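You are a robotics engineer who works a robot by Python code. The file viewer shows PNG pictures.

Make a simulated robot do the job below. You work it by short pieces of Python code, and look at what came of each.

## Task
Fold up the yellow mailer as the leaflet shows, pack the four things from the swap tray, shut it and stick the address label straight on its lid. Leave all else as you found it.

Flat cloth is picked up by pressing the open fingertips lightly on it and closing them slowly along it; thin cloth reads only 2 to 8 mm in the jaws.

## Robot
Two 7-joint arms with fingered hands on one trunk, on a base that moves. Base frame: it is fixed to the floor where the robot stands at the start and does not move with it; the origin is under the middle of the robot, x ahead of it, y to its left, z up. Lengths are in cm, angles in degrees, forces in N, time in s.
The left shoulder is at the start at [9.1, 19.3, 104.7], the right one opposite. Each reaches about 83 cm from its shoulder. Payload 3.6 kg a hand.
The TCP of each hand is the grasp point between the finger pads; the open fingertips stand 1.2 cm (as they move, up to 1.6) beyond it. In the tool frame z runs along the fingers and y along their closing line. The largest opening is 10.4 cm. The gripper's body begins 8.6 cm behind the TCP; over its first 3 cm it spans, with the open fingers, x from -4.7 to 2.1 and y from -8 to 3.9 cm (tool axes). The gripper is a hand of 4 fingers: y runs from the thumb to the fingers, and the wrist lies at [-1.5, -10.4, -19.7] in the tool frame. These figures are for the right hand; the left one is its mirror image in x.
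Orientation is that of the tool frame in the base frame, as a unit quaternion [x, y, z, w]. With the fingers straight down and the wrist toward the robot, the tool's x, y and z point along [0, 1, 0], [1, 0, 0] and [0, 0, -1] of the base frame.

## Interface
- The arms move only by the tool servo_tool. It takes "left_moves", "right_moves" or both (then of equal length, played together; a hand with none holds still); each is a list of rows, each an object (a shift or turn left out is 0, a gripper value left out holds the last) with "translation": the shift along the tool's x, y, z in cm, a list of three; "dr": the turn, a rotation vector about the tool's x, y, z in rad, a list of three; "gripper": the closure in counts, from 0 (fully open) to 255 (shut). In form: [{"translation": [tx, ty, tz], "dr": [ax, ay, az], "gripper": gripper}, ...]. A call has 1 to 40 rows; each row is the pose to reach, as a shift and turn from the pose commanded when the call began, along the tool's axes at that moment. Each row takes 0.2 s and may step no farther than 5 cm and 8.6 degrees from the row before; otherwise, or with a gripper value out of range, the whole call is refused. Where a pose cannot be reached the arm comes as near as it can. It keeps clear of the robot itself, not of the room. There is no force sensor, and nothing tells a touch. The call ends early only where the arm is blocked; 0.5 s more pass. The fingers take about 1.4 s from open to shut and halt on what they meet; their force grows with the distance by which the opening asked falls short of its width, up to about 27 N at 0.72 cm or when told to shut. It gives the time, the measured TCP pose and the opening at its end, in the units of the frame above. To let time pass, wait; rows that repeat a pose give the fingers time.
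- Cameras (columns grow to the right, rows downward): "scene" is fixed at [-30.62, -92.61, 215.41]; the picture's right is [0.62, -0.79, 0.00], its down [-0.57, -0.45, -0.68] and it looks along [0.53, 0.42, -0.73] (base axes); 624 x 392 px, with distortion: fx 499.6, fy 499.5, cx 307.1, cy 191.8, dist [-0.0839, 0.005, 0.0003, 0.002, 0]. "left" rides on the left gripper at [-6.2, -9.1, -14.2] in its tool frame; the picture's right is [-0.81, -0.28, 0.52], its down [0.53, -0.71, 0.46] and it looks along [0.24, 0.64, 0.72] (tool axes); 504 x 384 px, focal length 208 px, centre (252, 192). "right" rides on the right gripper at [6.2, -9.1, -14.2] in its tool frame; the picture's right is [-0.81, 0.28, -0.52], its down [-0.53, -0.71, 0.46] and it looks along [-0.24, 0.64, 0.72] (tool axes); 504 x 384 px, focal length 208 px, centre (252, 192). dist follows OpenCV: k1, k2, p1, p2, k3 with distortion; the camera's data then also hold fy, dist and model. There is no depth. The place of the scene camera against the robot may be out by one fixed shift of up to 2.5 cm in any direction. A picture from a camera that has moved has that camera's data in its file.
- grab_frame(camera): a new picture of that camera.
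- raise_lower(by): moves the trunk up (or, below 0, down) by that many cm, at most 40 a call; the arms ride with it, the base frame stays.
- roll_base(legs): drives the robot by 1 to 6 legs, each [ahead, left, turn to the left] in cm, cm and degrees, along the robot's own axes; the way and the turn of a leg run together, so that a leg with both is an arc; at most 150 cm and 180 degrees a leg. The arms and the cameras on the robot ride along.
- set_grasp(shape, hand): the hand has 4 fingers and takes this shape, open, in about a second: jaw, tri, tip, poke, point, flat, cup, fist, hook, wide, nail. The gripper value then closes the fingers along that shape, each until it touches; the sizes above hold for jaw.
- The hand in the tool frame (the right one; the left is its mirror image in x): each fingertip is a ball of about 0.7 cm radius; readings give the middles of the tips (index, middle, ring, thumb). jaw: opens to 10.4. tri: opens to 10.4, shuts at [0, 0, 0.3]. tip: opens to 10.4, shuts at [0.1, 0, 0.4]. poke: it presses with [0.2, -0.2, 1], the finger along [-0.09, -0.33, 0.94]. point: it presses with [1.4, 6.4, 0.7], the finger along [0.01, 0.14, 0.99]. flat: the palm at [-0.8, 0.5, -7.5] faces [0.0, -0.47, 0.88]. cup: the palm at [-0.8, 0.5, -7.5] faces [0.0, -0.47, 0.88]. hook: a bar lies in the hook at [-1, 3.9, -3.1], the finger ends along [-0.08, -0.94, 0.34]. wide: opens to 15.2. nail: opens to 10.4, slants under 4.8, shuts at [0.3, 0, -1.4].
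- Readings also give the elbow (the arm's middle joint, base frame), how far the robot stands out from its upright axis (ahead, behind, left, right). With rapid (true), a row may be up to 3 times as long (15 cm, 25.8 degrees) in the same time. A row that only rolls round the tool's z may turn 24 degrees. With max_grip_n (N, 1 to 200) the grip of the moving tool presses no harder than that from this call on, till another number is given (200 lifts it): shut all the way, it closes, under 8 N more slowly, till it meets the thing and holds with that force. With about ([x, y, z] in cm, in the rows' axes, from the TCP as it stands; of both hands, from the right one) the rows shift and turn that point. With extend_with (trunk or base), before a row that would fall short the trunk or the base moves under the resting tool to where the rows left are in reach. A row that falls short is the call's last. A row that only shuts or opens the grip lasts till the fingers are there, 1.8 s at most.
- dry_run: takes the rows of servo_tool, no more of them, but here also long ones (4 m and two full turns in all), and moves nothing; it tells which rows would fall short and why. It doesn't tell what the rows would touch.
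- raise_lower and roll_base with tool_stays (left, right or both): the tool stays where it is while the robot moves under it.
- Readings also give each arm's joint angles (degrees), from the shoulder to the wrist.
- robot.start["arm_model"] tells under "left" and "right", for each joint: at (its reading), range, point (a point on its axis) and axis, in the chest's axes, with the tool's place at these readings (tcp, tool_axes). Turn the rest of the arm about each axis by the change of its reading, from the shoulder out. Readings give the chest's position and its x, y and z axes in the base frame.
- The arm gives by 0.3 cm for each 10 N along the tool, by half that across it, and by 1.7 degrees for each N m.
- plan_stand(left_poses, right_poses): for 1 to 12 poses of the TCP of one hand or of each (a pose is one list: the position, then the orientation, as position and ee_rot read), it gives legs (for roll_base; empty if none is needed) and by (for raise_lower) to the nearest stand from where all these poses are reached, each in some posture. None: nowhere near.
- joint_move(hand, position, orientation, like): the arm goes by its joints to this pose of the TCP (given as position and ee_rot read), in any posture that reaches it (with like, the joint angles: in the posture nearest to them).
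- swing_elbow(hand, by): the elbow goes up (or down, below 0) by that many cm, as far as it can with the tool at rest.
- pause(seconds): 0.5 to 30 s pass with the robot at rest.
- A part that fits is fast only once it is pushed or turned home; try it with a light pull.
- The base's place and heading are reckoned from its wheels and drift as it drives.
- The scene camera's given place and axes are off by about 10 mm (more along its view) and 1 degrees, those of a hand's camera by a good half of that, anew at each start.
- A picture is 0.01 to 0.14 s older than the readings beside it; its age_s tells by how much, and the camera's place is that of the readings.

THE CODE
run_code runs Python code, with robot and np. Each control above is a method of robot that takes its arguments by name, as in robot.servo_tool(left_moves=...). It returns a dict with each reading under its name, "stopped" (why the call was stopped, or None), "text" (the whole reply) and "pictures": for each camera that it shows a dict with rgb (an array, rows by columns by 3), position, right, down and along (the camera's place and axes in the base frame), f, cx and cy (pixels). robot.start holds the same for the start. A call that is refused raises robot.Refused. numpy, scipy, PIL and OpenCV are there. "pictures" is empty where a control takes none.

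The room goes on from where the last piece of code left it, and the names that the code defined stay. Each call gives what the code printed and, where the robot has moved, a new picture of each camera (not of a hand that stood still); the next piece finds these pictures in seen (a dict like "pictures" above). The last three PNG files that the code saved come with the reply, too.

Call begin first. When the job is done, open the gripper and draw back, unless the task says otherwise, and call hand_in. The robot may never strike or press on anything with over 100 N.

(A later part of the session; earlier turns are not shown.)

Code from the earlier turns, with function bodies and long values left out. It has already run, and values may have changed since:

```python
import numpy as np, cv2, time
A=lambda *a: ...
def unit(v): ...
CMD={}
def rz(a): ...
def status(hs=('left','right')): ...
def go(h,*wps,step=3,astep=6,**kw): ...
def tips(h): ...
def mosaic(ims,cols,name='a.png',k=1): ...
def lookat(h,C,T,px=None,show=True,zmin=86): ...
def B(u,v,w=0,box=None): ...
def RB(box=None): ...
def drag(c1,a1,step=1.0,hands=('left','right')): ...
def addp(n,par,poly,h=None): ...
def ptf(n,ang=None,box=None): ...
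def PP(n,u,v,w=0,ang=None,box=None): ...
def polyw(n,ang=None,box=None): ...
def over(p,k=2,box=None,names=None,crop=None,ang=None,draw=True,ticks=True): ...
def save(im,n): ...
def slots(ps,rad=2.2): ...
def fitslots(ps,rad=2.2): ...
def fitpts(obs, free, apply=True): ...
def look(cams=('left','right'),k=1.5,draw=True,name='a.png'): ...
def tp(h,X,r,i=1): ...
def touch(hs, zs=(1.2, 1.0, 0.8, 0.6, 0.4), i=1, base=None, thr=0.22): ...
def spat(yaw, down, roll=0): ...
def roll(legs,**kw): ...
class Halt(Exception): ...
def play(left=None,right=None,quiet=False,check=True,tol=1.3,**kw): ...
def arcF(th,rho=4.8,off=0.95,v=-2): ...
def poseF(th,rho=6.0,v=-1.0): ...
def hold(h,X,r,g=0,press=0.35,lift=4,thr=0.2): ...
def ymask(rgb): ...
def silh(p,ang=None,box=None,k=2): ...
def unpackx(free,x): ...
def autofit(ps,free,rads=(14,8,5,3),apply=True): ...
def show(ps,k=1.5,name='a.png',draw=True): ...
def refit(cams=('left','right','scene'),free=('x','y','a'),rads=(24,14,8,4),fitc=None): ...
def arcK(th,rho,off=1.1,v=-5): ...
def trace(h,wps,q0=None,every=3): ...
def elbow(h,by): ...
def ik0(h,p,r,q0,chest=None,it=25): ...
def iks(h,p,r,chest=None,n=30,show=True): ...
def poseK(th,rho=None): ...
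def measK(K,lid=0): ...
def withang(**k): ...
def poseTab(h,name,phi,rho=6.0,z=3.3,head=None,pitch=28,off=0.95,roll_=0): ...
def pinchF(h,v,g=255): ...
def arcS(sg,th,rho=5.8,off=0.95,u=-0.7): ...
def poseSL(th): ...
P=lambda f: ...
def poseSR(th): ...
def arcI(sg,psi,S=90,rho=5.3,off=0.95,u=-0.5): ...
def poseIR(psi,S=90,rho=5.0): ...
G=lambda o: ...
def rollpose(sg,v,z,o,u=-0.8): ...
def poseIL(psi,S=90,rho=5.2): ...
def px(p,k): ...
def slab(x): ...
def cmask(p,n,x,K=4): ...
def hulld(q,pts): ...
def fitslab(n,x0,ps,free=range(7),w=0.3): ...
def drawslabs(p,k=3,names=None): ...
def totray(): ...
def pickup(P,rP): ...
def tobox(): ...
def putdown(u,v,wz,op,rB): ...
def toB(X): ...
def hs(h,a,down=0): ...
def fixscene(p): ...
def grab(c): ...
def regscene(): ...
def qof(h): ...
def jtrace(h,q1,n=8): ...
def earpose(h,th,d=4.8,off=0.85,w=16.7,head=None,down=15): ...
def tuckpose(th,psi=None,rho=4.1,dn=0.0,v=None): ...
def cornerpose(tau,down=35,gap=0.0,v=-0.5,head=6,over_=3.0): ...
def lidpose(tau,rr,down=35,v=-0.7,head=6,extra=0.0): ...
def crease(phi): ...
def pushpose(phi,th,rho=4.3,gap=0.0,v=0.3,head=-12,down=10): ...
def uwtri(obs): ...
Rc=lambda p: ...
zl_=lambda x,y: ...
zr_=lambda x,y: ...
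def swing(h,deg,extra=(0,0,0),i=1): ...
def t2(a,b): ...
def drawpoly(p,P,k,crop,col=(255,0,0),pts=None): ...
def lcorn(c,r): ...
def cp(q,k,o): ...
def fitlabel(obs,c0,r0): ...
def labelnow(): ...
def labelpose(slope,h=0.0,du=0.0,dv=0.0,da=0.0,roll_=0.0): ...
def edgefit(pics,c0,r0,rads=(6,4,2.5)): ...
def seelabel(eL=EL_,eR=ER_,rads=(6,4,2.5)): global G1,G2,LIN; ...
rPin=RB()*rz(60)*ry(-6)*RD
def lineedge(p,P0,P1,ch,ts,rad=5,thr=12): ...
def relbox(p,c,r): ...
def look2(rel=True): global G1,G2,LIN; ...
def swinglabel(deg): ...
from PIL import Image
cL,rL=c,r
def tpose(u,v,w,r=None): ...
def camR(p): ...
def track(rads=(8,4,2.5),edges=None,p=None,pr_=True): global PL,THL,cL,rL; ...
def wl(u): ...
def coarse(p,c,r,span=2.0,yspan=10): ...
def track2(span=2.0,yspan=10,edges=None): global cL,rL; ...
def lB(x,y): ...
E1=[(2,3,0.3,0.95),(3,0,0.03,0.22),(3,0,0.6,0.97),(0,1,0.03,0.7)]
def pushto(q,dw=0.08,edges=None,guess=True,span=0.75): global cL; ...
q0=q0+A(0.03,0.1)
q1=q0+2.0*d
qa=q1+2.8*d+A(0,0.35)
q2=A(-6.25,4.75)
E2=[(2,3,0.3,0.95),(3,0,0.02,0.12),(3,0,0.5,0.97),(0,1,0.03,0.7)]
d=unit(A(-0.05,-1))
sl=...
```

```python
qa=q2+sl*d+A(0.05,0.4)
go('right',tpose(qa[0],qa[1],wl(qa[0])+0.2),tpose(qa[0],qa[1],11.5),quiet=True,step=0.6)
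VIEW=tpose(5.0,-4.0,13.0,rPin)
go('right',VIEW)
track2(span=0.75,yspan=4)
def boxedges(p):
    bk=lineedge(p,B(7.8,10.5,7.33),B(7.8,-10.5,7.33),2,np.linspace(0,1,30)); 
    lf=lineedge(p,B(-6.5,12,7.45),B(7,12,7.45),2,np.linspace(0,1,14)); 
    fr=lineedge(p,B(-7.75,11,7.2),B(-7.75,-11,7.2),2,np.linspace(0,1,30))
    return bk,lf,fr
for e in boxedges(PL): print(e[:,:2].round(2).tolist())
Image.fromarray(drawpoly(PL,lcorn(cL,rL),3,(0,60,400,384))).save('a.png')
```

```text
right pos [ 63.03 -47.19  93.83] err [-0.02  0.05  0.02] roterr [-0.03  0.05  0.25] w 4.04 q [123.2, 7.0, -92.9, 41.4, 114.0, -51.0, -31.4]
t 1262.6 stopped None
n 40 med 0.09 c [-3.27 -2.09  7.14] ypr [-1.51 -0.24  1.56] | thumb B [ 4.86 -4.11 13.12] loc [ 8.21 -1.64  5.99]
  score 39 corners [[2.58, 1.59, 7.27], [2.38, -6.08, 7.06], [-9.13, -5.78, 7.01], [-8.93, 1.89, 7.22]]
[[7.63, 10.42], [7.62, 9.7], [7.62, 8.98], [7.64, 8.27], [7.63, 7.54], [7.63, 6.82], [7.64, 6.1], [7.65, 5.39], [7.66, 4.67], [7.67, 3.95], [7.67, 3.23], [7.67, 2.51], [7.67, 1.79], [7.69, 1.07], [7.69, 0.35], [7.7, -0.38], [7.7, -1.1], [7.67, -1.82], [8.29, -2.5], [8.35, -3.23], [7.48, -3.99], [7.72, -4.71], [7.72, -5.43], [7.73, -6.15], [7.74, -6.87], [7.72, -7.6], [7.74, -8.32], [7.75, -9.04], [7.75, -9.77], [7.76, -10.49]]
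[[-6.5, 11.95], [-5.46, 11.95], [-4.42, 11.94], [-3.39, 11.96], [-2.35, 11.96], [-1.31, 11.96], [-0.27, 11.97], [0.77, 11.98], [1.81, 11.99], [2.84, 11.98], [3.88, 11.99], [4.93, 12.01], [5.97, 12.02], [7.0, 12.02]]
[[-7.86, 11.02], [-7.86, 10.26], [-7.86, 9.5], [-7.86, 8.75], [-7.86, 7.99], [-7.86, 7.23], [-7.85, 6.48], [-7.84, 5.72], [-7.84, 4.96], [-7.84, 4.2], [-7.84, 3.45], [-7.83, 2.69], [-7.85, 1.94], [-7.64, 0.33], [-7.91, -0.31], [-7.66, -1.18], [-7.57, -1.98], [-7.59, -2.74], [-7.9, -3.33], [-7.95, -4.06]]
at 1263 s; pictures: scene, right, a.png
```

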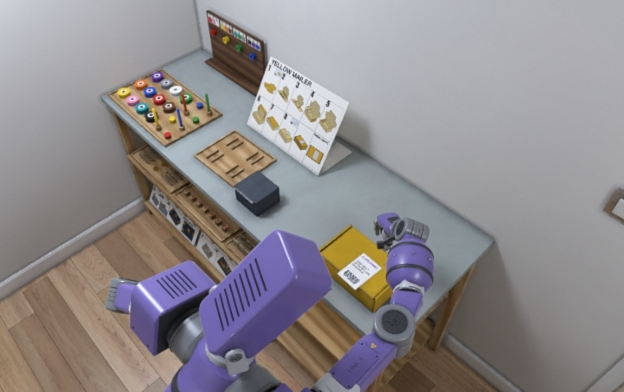

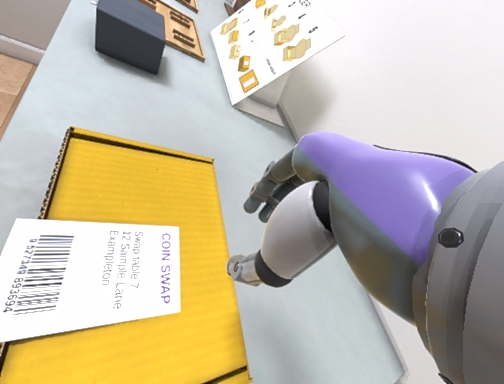

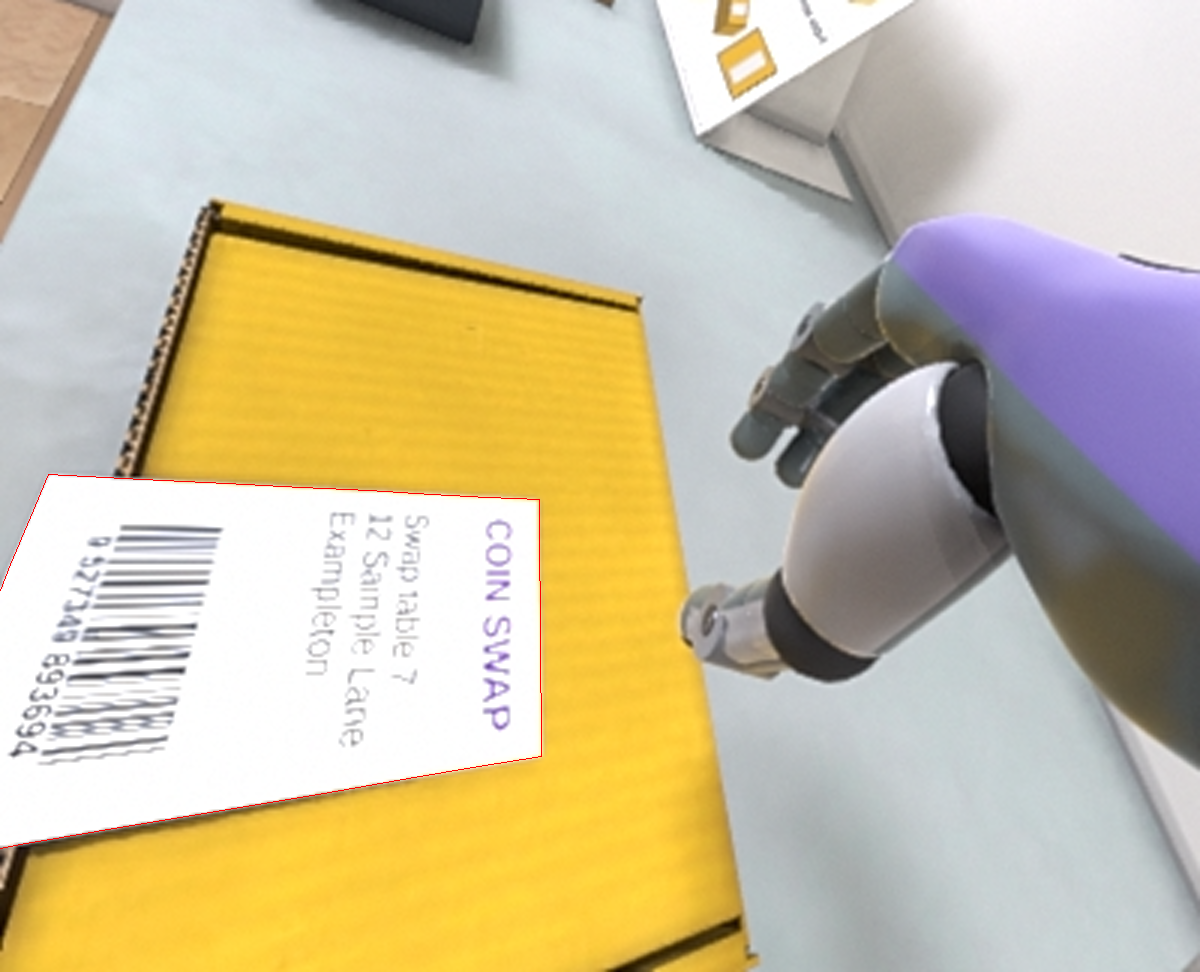

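```python
q3=A(-10.2,-4.9)
go('right',tpose(q3[0],q3[1],12),quiet=True)
go('right',tpose(q3[0],q3[1],8.0),quiet=True,step=1.0)
E3=[(2,3,0.45,0.97),(3,0,0.02,0.3),(1,2,0.1,0.9),(0,1,0.75,0.97)]
def pushw(q,w,edges=None,guess=True,span=0.5):
    global cL
    p0=CMD['right'][0].copy()
    go('right',tpose(q[0],q[1],w),quiet=True,step=0.25)
    if guess: dd=CMD['right'][0]-p0; cL=cL+0.7*A(dd[0],dd[1],0)
    track2(span=span,yspan=4,edges=edges)
track2(span=0.5,yspan=4,edges=E3)
status()
Image.fromarray(drawpoly(PL,lcorn(cL,rL),3,(100,130,460,384))).save('a.png')
Image.fromarray(drawpoly(grab('left'),None,6,(290,230,504,384))).save('b.png')
```

```text
n 37 med 0.07 c [-3.47 -2.07  7.57] ypr [0.39 0.16 1.95] | thumb B [-10.32  -4.83   8.14] loc [-6.87 -2.69  0.65]
  score 16 corners [[2.26, 1.8, 7.68], [2.31, -5.87, 7.42], [-9.21, -5.95, 7.45], [-9.26, 1.73, 7.72]]
left pos [ 36.51 -32.94  95.72] err [-0.18  0.19 -0.05] roterr [-0.2  -0.05 -0.12] w 1.4 q [13.1, 54.8, -31.7, 138.9, -90.2, -58.8, 113.1]
right pos [ 47.76 -47.95  89.25] err [-0.   -0.16 -0.03] roterr [-0.13 -0.01 -0.22] w 4.04 q [128.1, 33.1, -111.2, 104.2, 64.5, -21.5, 32.4]
t 1265.8 stopped None
at 1266 s; pictures: scene, right, a.png, b.png
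```

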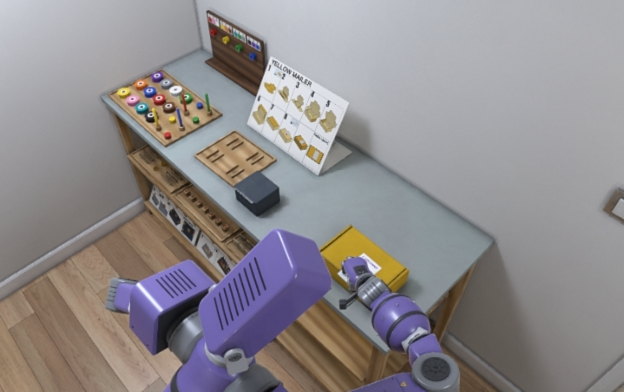

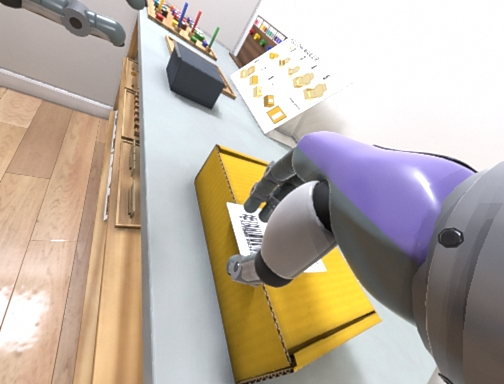

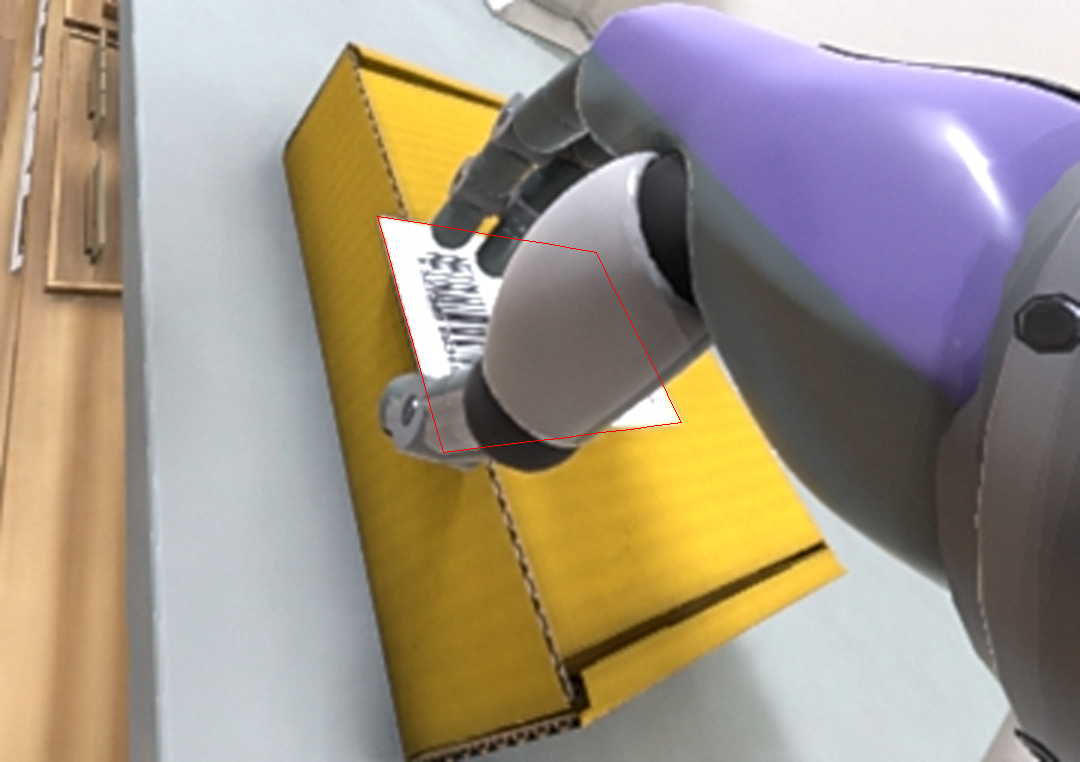

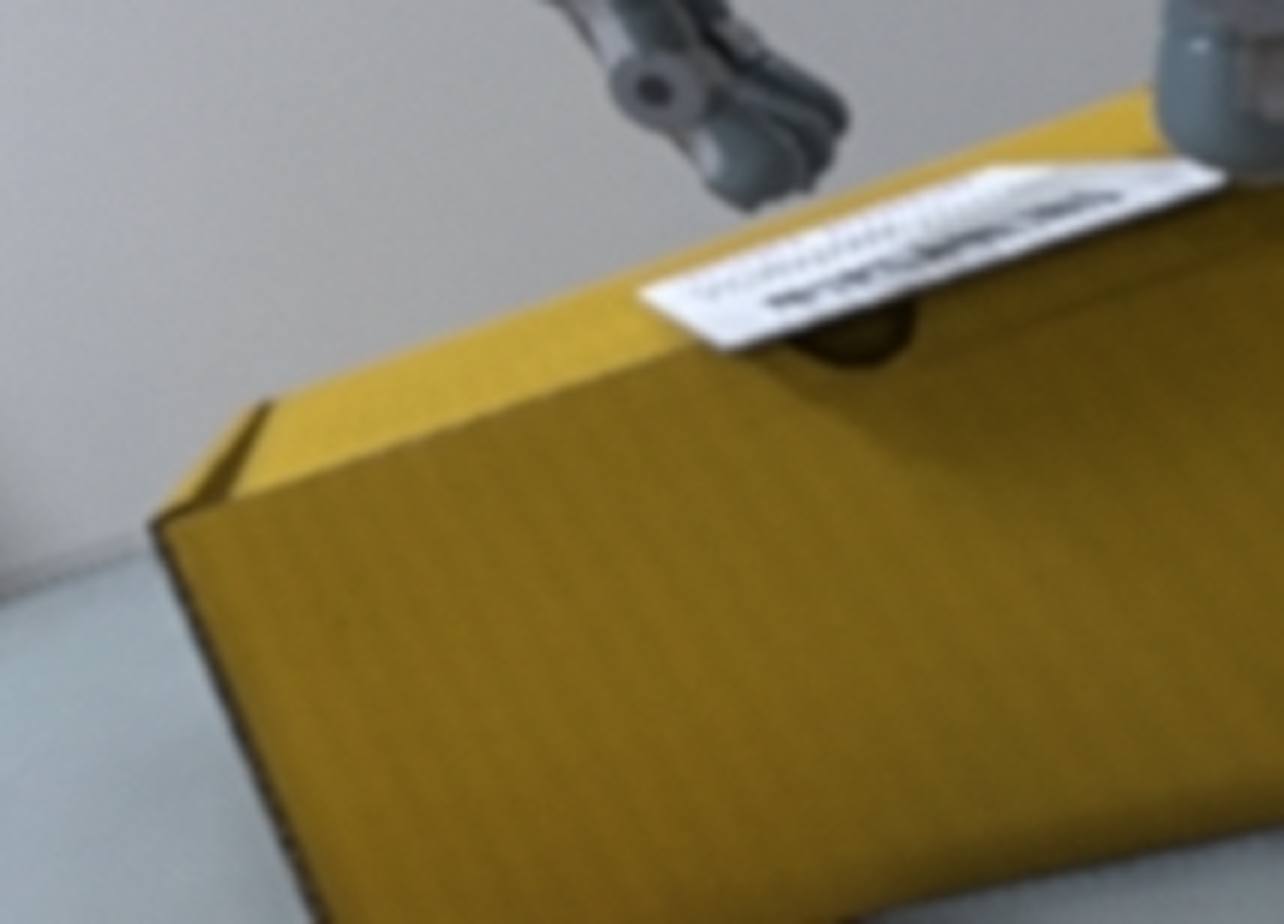

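```python
go('right',tpose(-9.5,-4.9,7.97),tpose(-8.45,-5.1,7.97),quiet=True,step=0.25)
Pa=grab('right'); Pb=grab('left'); print(toB(tips('right')[3]).round(2))
go('right',tpose(-8.9,-5.1,8.05),tpose(-8.9,-5.1,12),quiet=True,step=0.6)
VIEW=tpose(3.0,-4.5,14.0,rPin)
go('right',VIEW,quiet=True)
cL=B(-2.4,-2.1,7.2); rL=RB()*rz(1.5)
track2(span=1.0,yspan=6)
Image.fromarray(drawpoly(PL,lcorn(cL,rL),3,(0,60,400,384))).save('a.png')
Image.fromarray(drawpoly(Pb,None,6,(290,230,504,384))).save('b.png')
```

```text
[-8.53 -5.31  7.86]
n 48 med 0.08 c [-2.45 -1.77  7.13] ypr [ 3.73 -0.13  1.03] | thumb B [ 2.91 -4.6  14.08] loc [ 5.18 -3.04  6.99]
  score 48 corners [[3.05, 2.43, 7.21], [3.55, -5.23, 7.08], [-7.95, -5.98, 7.05], [-8.45, 1.68, 7.19]]
at 1271 s; pictures: scene, right, a.png, b.png
```

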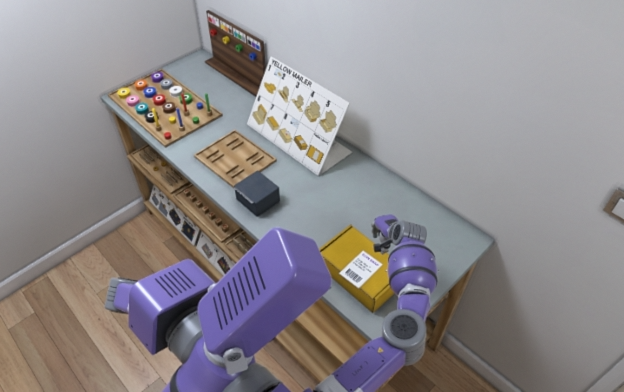

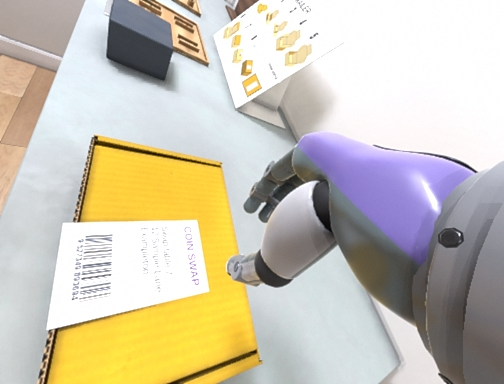

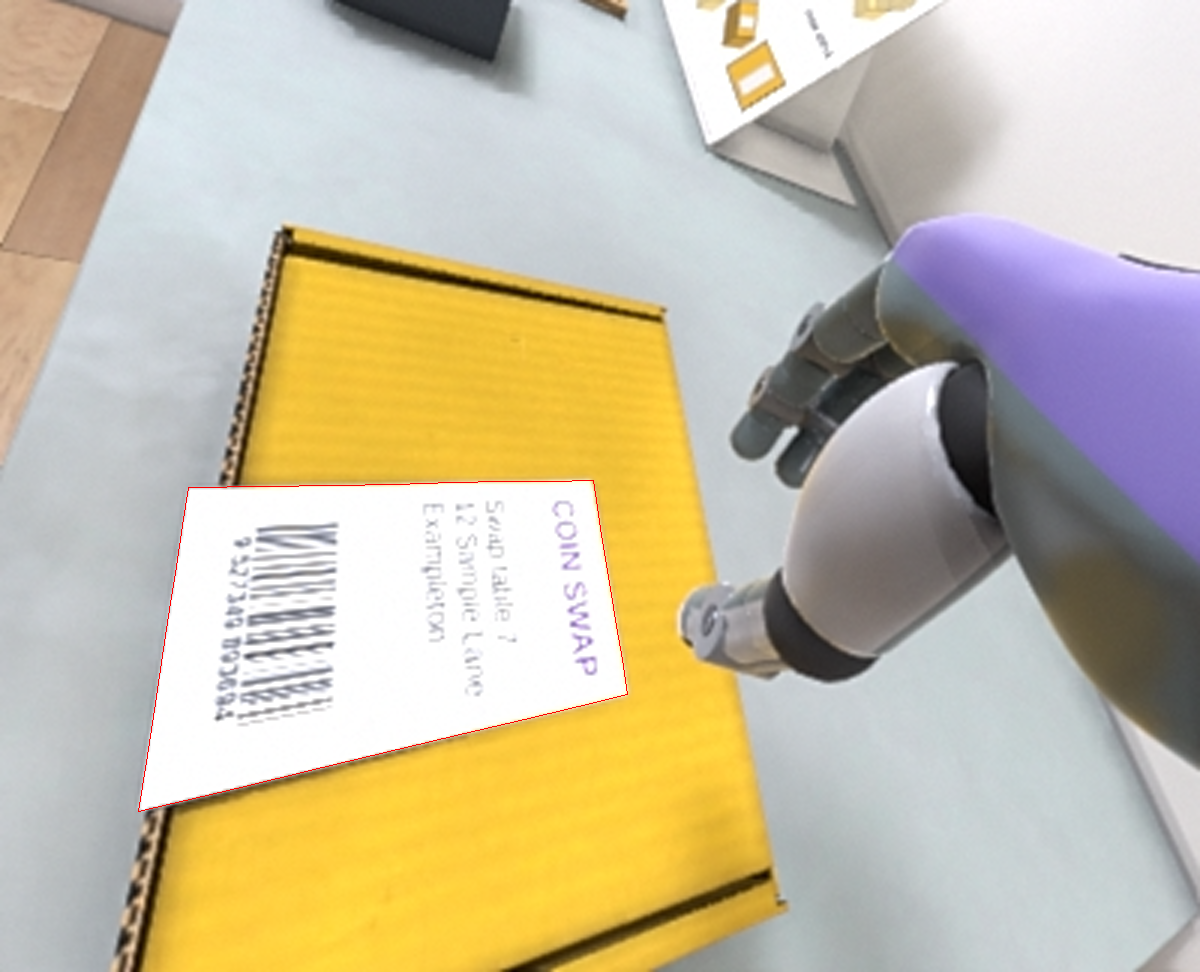

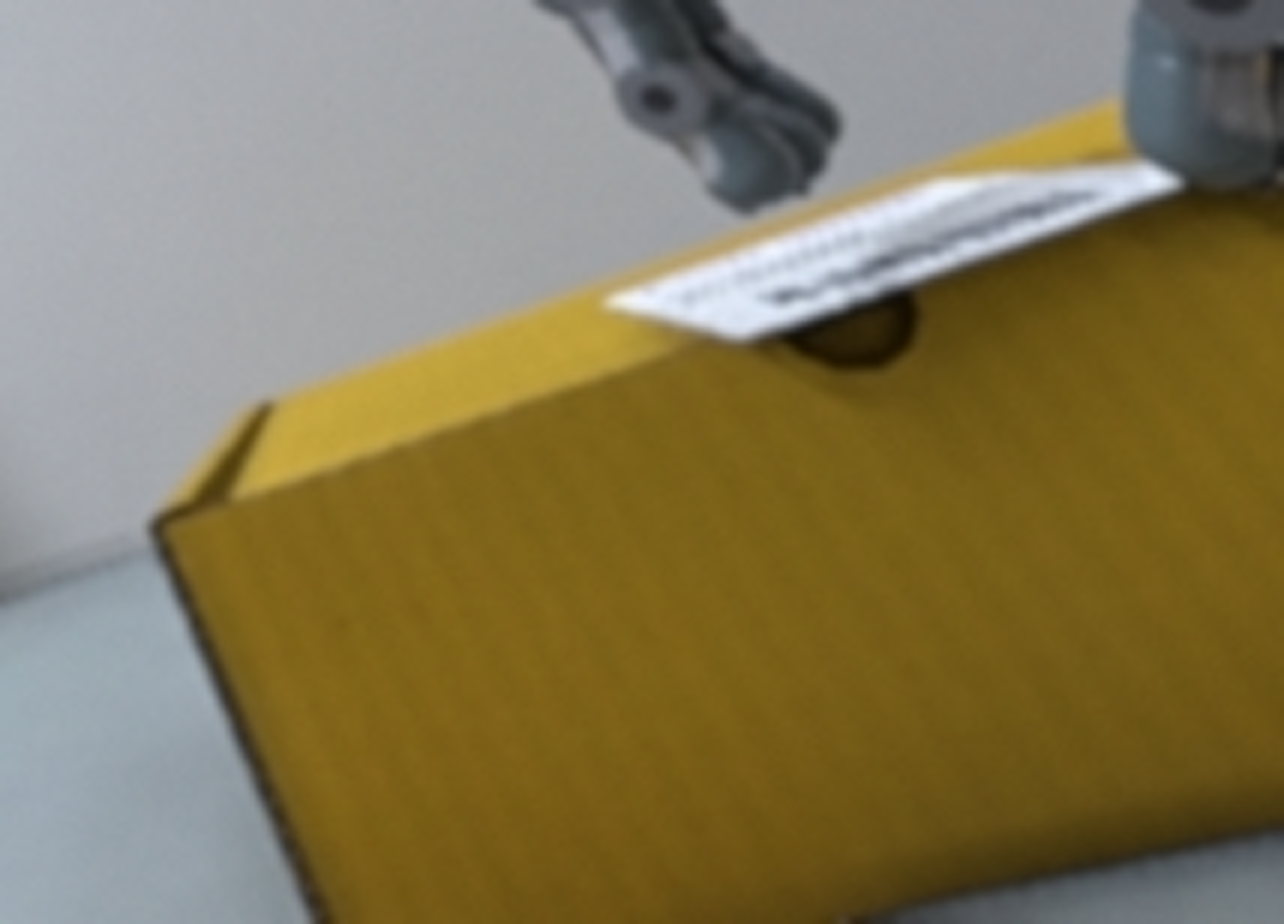

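```python
go('right',tpose(-6.0,3.6,11),quiet=True)
go('right',tpose(-6.0,3.6,8.3),quiet=True,step=1.0)
E2=[(2,3,0.3,0.95),(3,0,0.02,0.12),(3,0,0.75,0.97),(0,1,0.03,0.9),(1,2,0.03,0.3)]
track2(span=0.5,yspan=2,edges=E2)
cK,rK=cL.copy(),rL
for w in (8.1,8.0,7.9,7.8,7.7,7.6):
    go('right',tpose(-6.0,3.6,w),quiet=True); print(w,end=' '); track(rads=(4,2.5),edges=E2)
Pb=grab('left')
go('right',tpose(-6.0,3.6,10),quiet=True,step=0.8)
Image.fromarray(drawpoly(PL,lcorn(cL,rL),3,(60,150,420,384))).save('a.png')
Image.fromarray(drawpoly(Pb,None,6,(290,230,504,384))).save('b.png')
```

```text
n 57 med 0.04 c [-2.35 -1.78  7.26] ypr [ 3.63 -0.51 -0.25] | thumb B [-6.23  3.58  8.14] loc [-3.52  5.59  0.94]
  score 27 corners [[3.15, 2.42, 7.29], [3.64, -5.25, 7.33], [-7.86, -5.98, 7.22], [-8.34, 1.69, 7.19]]
8.1 n 57 med 0.05 c [-2.25 -1.82  7.16] ypr [ 3.75 -0.64 -0.28] | thumb B [-6.15  3.54  7.99] loc [-3.54  5.6   0.9 ]
8.0 n 58 med 0.05 c [-2.26 -1.81  7.17] ypr [ 3.77 -0.62 -0.34] | thumb B [-6.17  3.54  7.95] loc [-3.54  5.59  0.86]
7.9 n 58 med 0.04 c [-2.24 -1.83  7.19] ypr [ 3.77 -0.62 -0.35] | thumb B [-6.18  3.49  7.93] loc [-3.57  5.56  0.82]
7.8 n 56 med 0.06 c [-2.33 -1.77  7.17] ypr [ 3.56 -0.61 -0.35] | thumb B [-6.25  3.44  7.87] loc [-3.59  5.44  0.77]
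7.7 n 56 med 0.04 c [-2.35 -1.77  7.23] ypr [ 3.61 -0.47 -0.31] | thumb B [-6.26  3.47  7.92] loc [-3.57  5.47  0.76]
7.6 n 58 med 0.06 c [-2.3  -1.83  7.26] ypr [ 3.73 -0.5  -0.34] | thumb B [-6.18  3.42  7.99] loc [-3.53  5.49  0.79]
at 1278 s; pictures: scene, right, a.png, b.png
```

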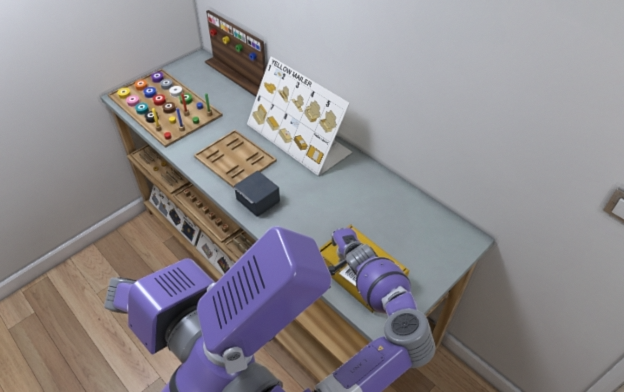

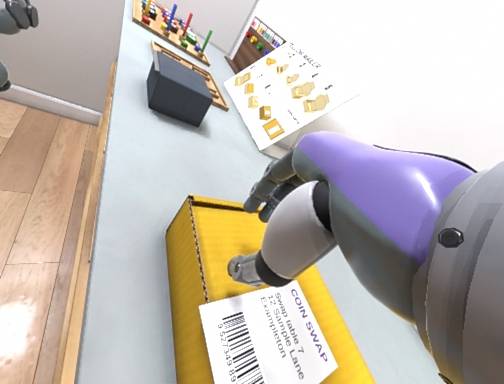

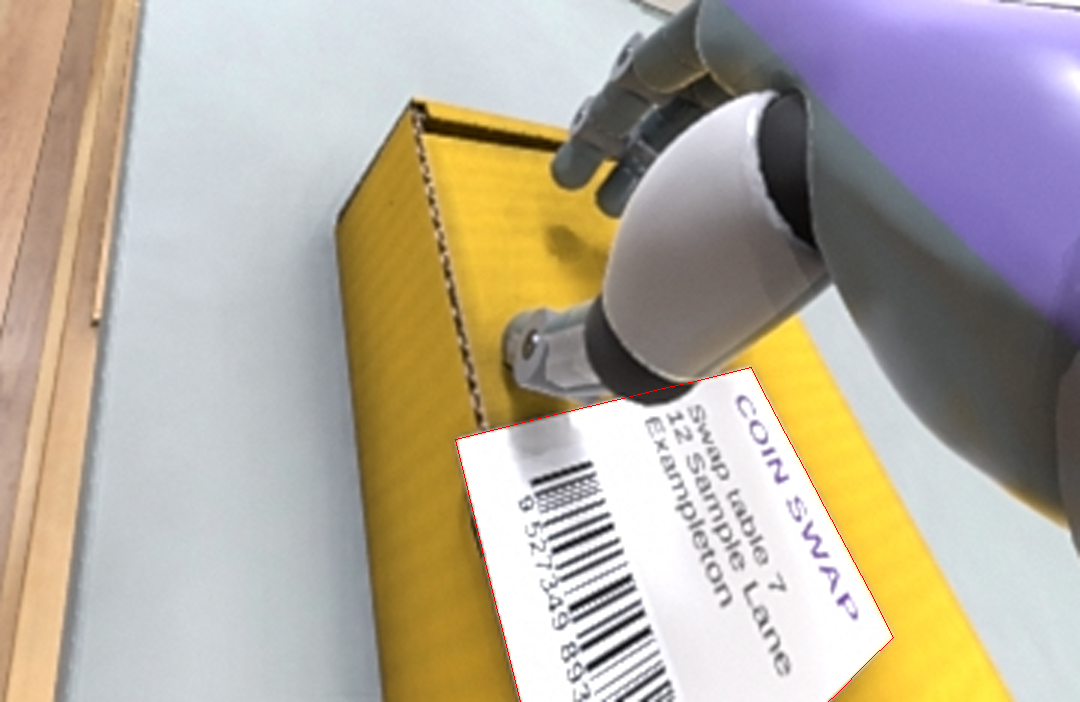

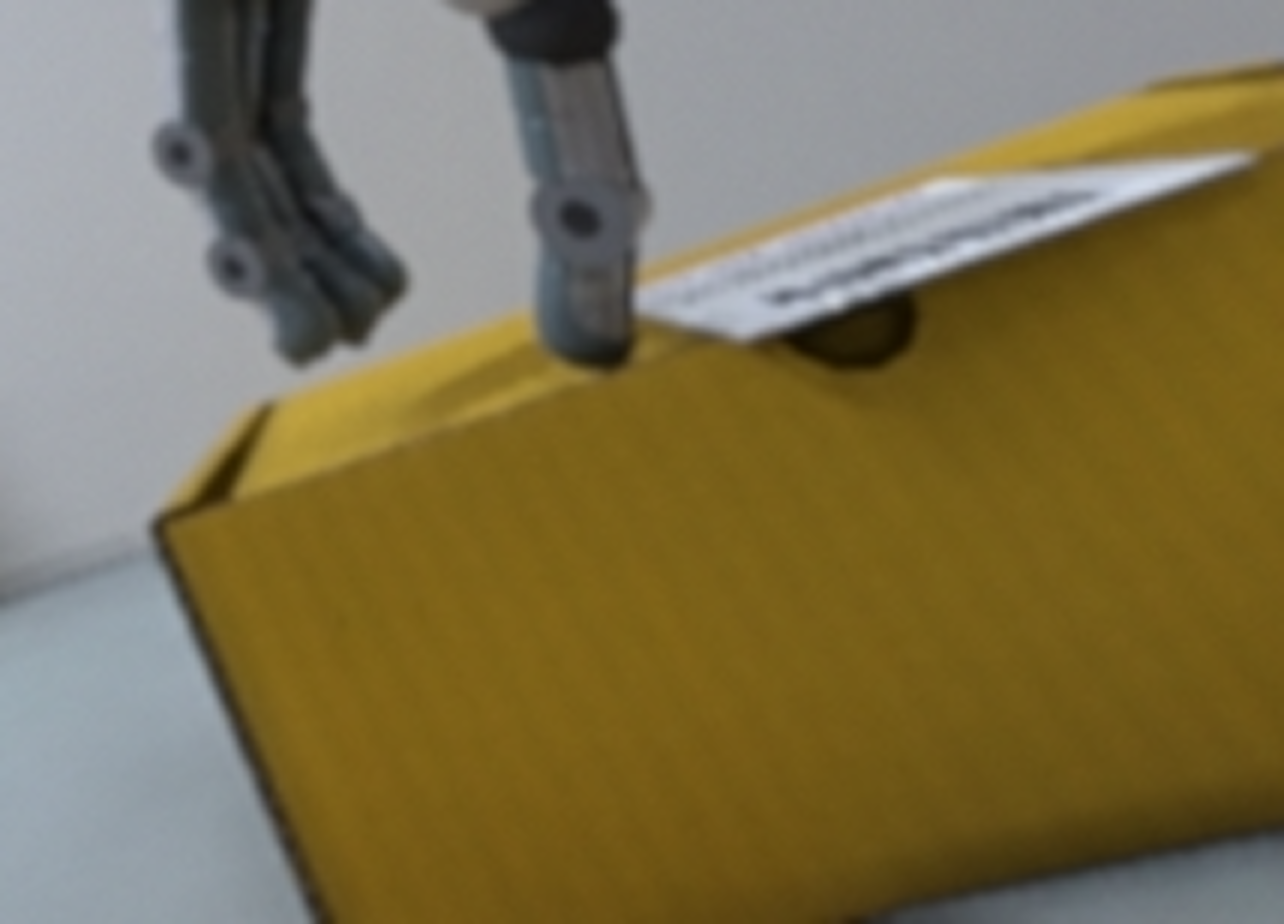

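```python
go('right',tpose(-9.6,0.05,10),quiet=True)
go('right',tpose(-9.6,0.05,7.9),quiet=True,step=0.8)
ims=[];ims2=[]
def snap():
    a=grab('right'); b=grab('left'); ims.append(drawpoly(a,None,5,(180,190,330,340))); ims2.append(drawpoly(b,None,6,(370,230,504,330))); print(toB(tips('right')[3]).round(2))
snap()
for u in (-8.6,-8.1):
    go('right',tpose(u,0.05,7.9),quiet=True,step=0.25); snap()
mosaic(ims,3,'a.png'); mosaic(ims2,2,'b.png')
```

```text
[-9.59 -0.24  7.75]
[-8.6  -0.01  7.58]
[-8.07 -0.15  7.63]
at 1282 s; pictures: scene, right, b.png
```

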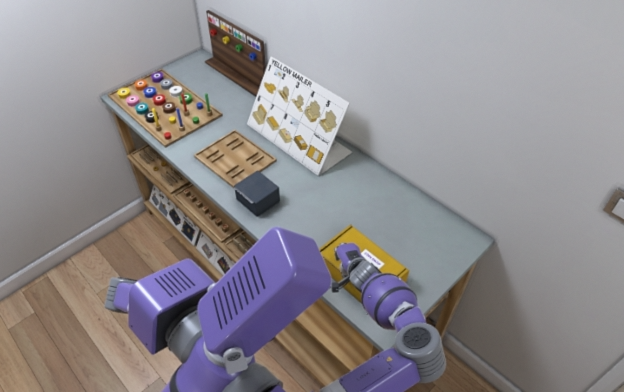

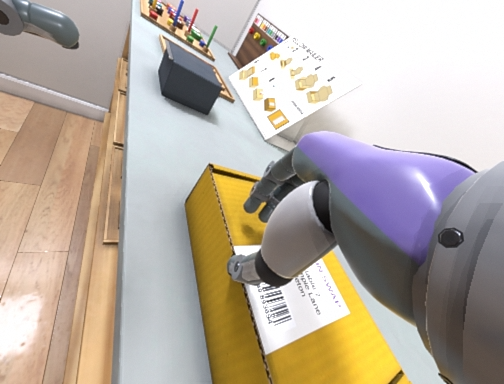

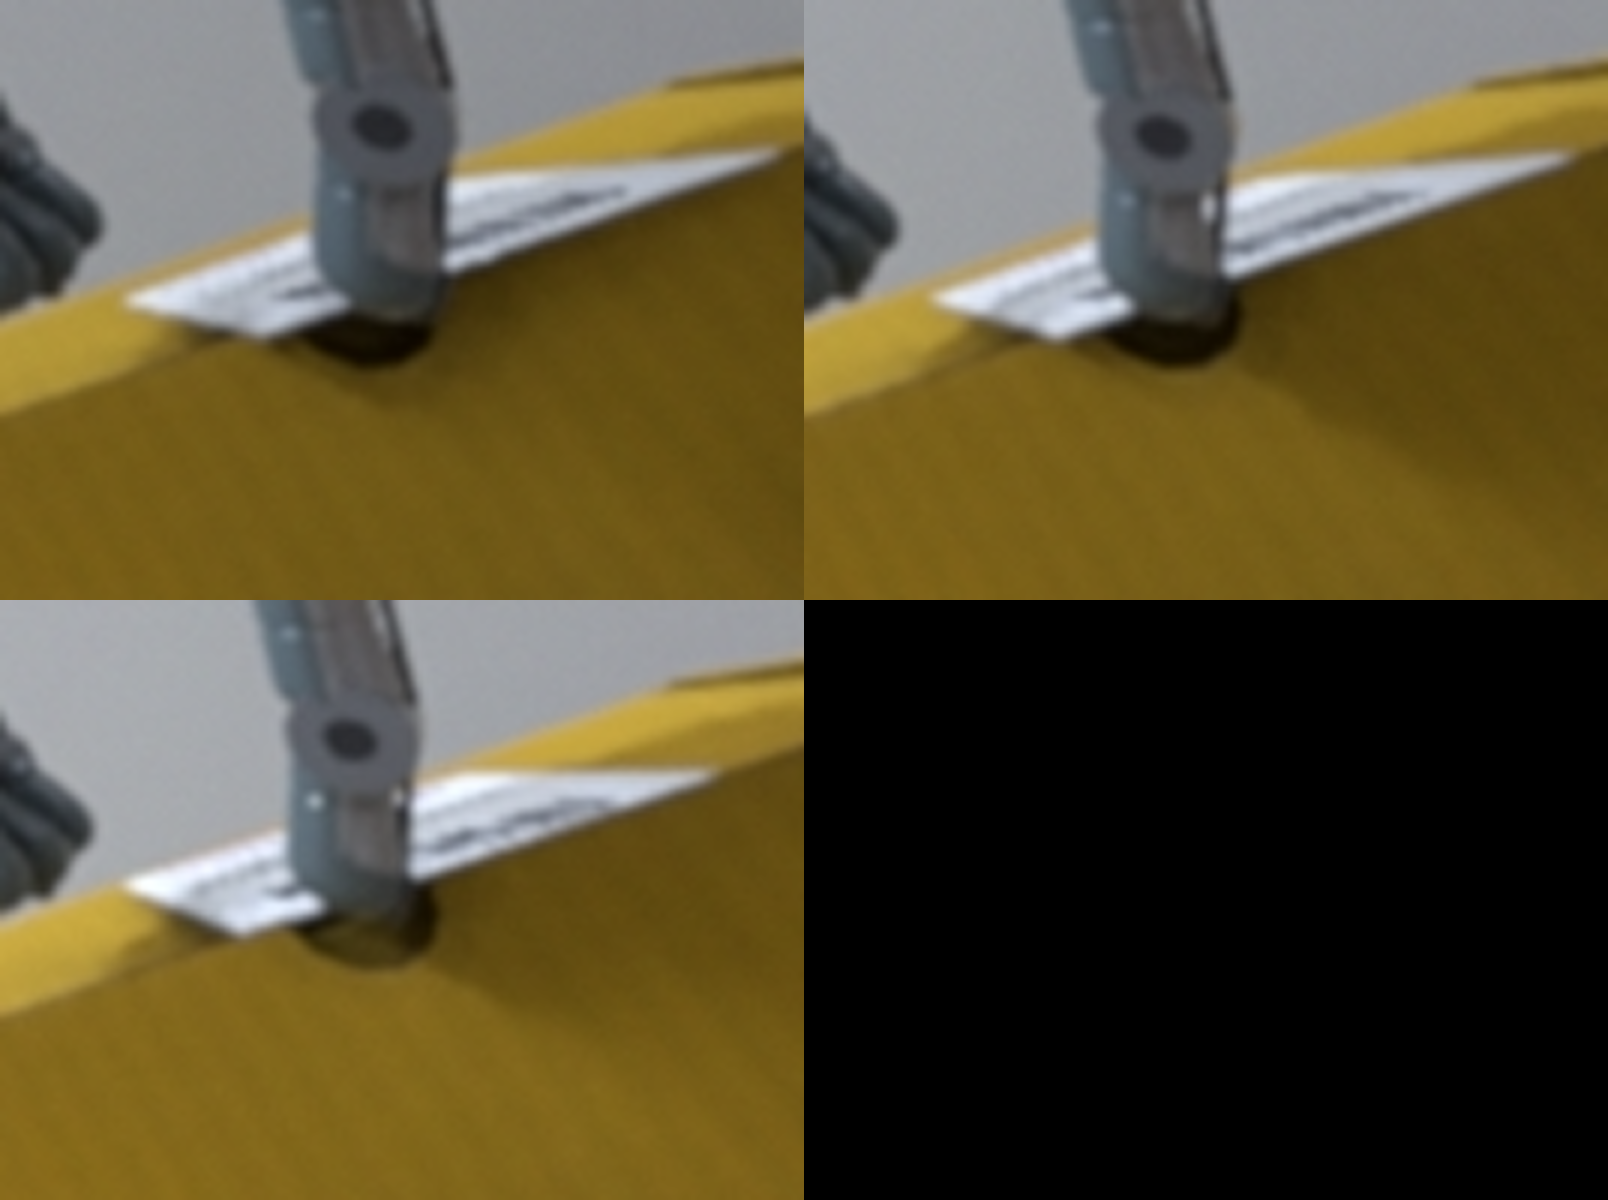

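```python
cL=cK+A(0.7,-0.2,0); rL=rK
E3=[(2,3,0.03,0.5),(2,3,0.87,0.98),(3,0,0.02,0.15),(1,2,0.03,0.97),(0,1,0.45,0.97)]
track2(span=0.75,yspan=4,edges=E3)
status()
Image.fromarray(drawpoly(PL,lcorn(cL,rL),5,(190,200,390,384))).save('a.png')
```

```text
n 58 med 0.07 c [-1.7  -1.98  7.27] ypr [ 1.7  -1.4   1.11] | thumb B [-8.18 -0.17  7.84] loc [-6.41  2.02  0.68]
  score 28 corners [[3.94, 2.03, 7.49], [4.18, -5.64, 7.34], [-7.34, -5.99, 7.06], [-7.57, 1.69, 7.21]]
left pos [ 36.51 -32.93  95.71] err [-0.19  0.2  -0.06] roterr [-0.12 -0.09  0.04] w 1.4 q [13.1, 54.6, -32.4, 137.8, -91.0, -59.0, 114.1]
right pos [ 50.04 -43.11  89.03] err [ 0.03 -0.2  -0.15] roterr [-0.08  0.21 -0.19] w 3.98 q [130.6, 21.2, -117.0, 93.6, 66.2, -16.2, 37.5]
t 1281.8 stopped None
at 1282 s; pictures: a.png
```

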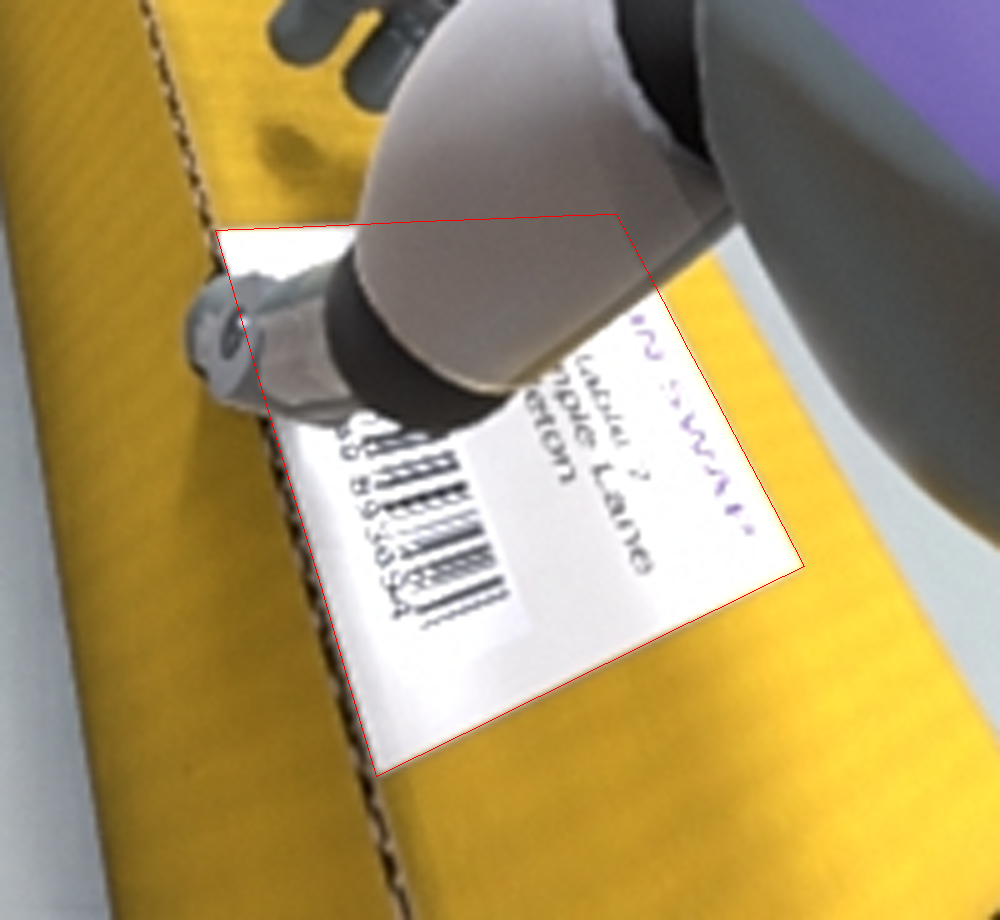

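```python
ims2=[]
for u,v in ((-7.75,0.05),(-7.35,0.0),(-6.95,-0.1)):
    print(u,end=' '); pushw(A(u,v),7.87,edges=E3)
    ims2.append(drawpoly(grab('left'),None,6,(370,230,504,330)))
    if THL[0]>-5.8: print('riding'); break
mosaic(ims2,2,'b.png')
Image.fromarray(drawpoly(PL,lcorn(cL,rL),5,(190,200,390,384))).save('a.png')
```

```text
-7.75 n 59 med 0.08 c [-1.57 -1.95  7.1 ] ypr [ 1.4  -1.75 -0.46] | thumb B [-7.94 -0.19  7.75] loc [-6.3   1.9   0.87]
  score 20 corners [[4.09, 2.03, 7.24], [4.28, -5.64, 7.3], [-7.23, -5.93, 6.95], [-7.42, 1.75, 6.89]]
-7.35 n 58 med 0.1  c [-1.14 -1.81  7.1 ] ypr [ 0.98 -1.38 -1.22] | thumb B [-7.51 -0.11  7.8 ] loc [-6.32  1.79  0.89]
  score 26 corners [[4.55, 2.13, 7.15], [4.68, -5.55, 7.32], [-6.84, -5.75, 7.04], [-6.96, 1.93, 6.88]]
-6.95 n 60 med 0.04 c [-0.95 -1.84  7.19] ypr [ 0.72 -1.88 -0.54] | thumb B [-7.11 -0.26  7.96] loc [-6.12  1.65  0.99]
  score 20 corners [[4.76, 2.07, 7.34], [4.86, -5.61, 7.41], [-6.66, -5.75, 7.04], [-6.75, 1.92, 6.96]]
at 1284 s; pictures: scene, right, b.png, a.png
```

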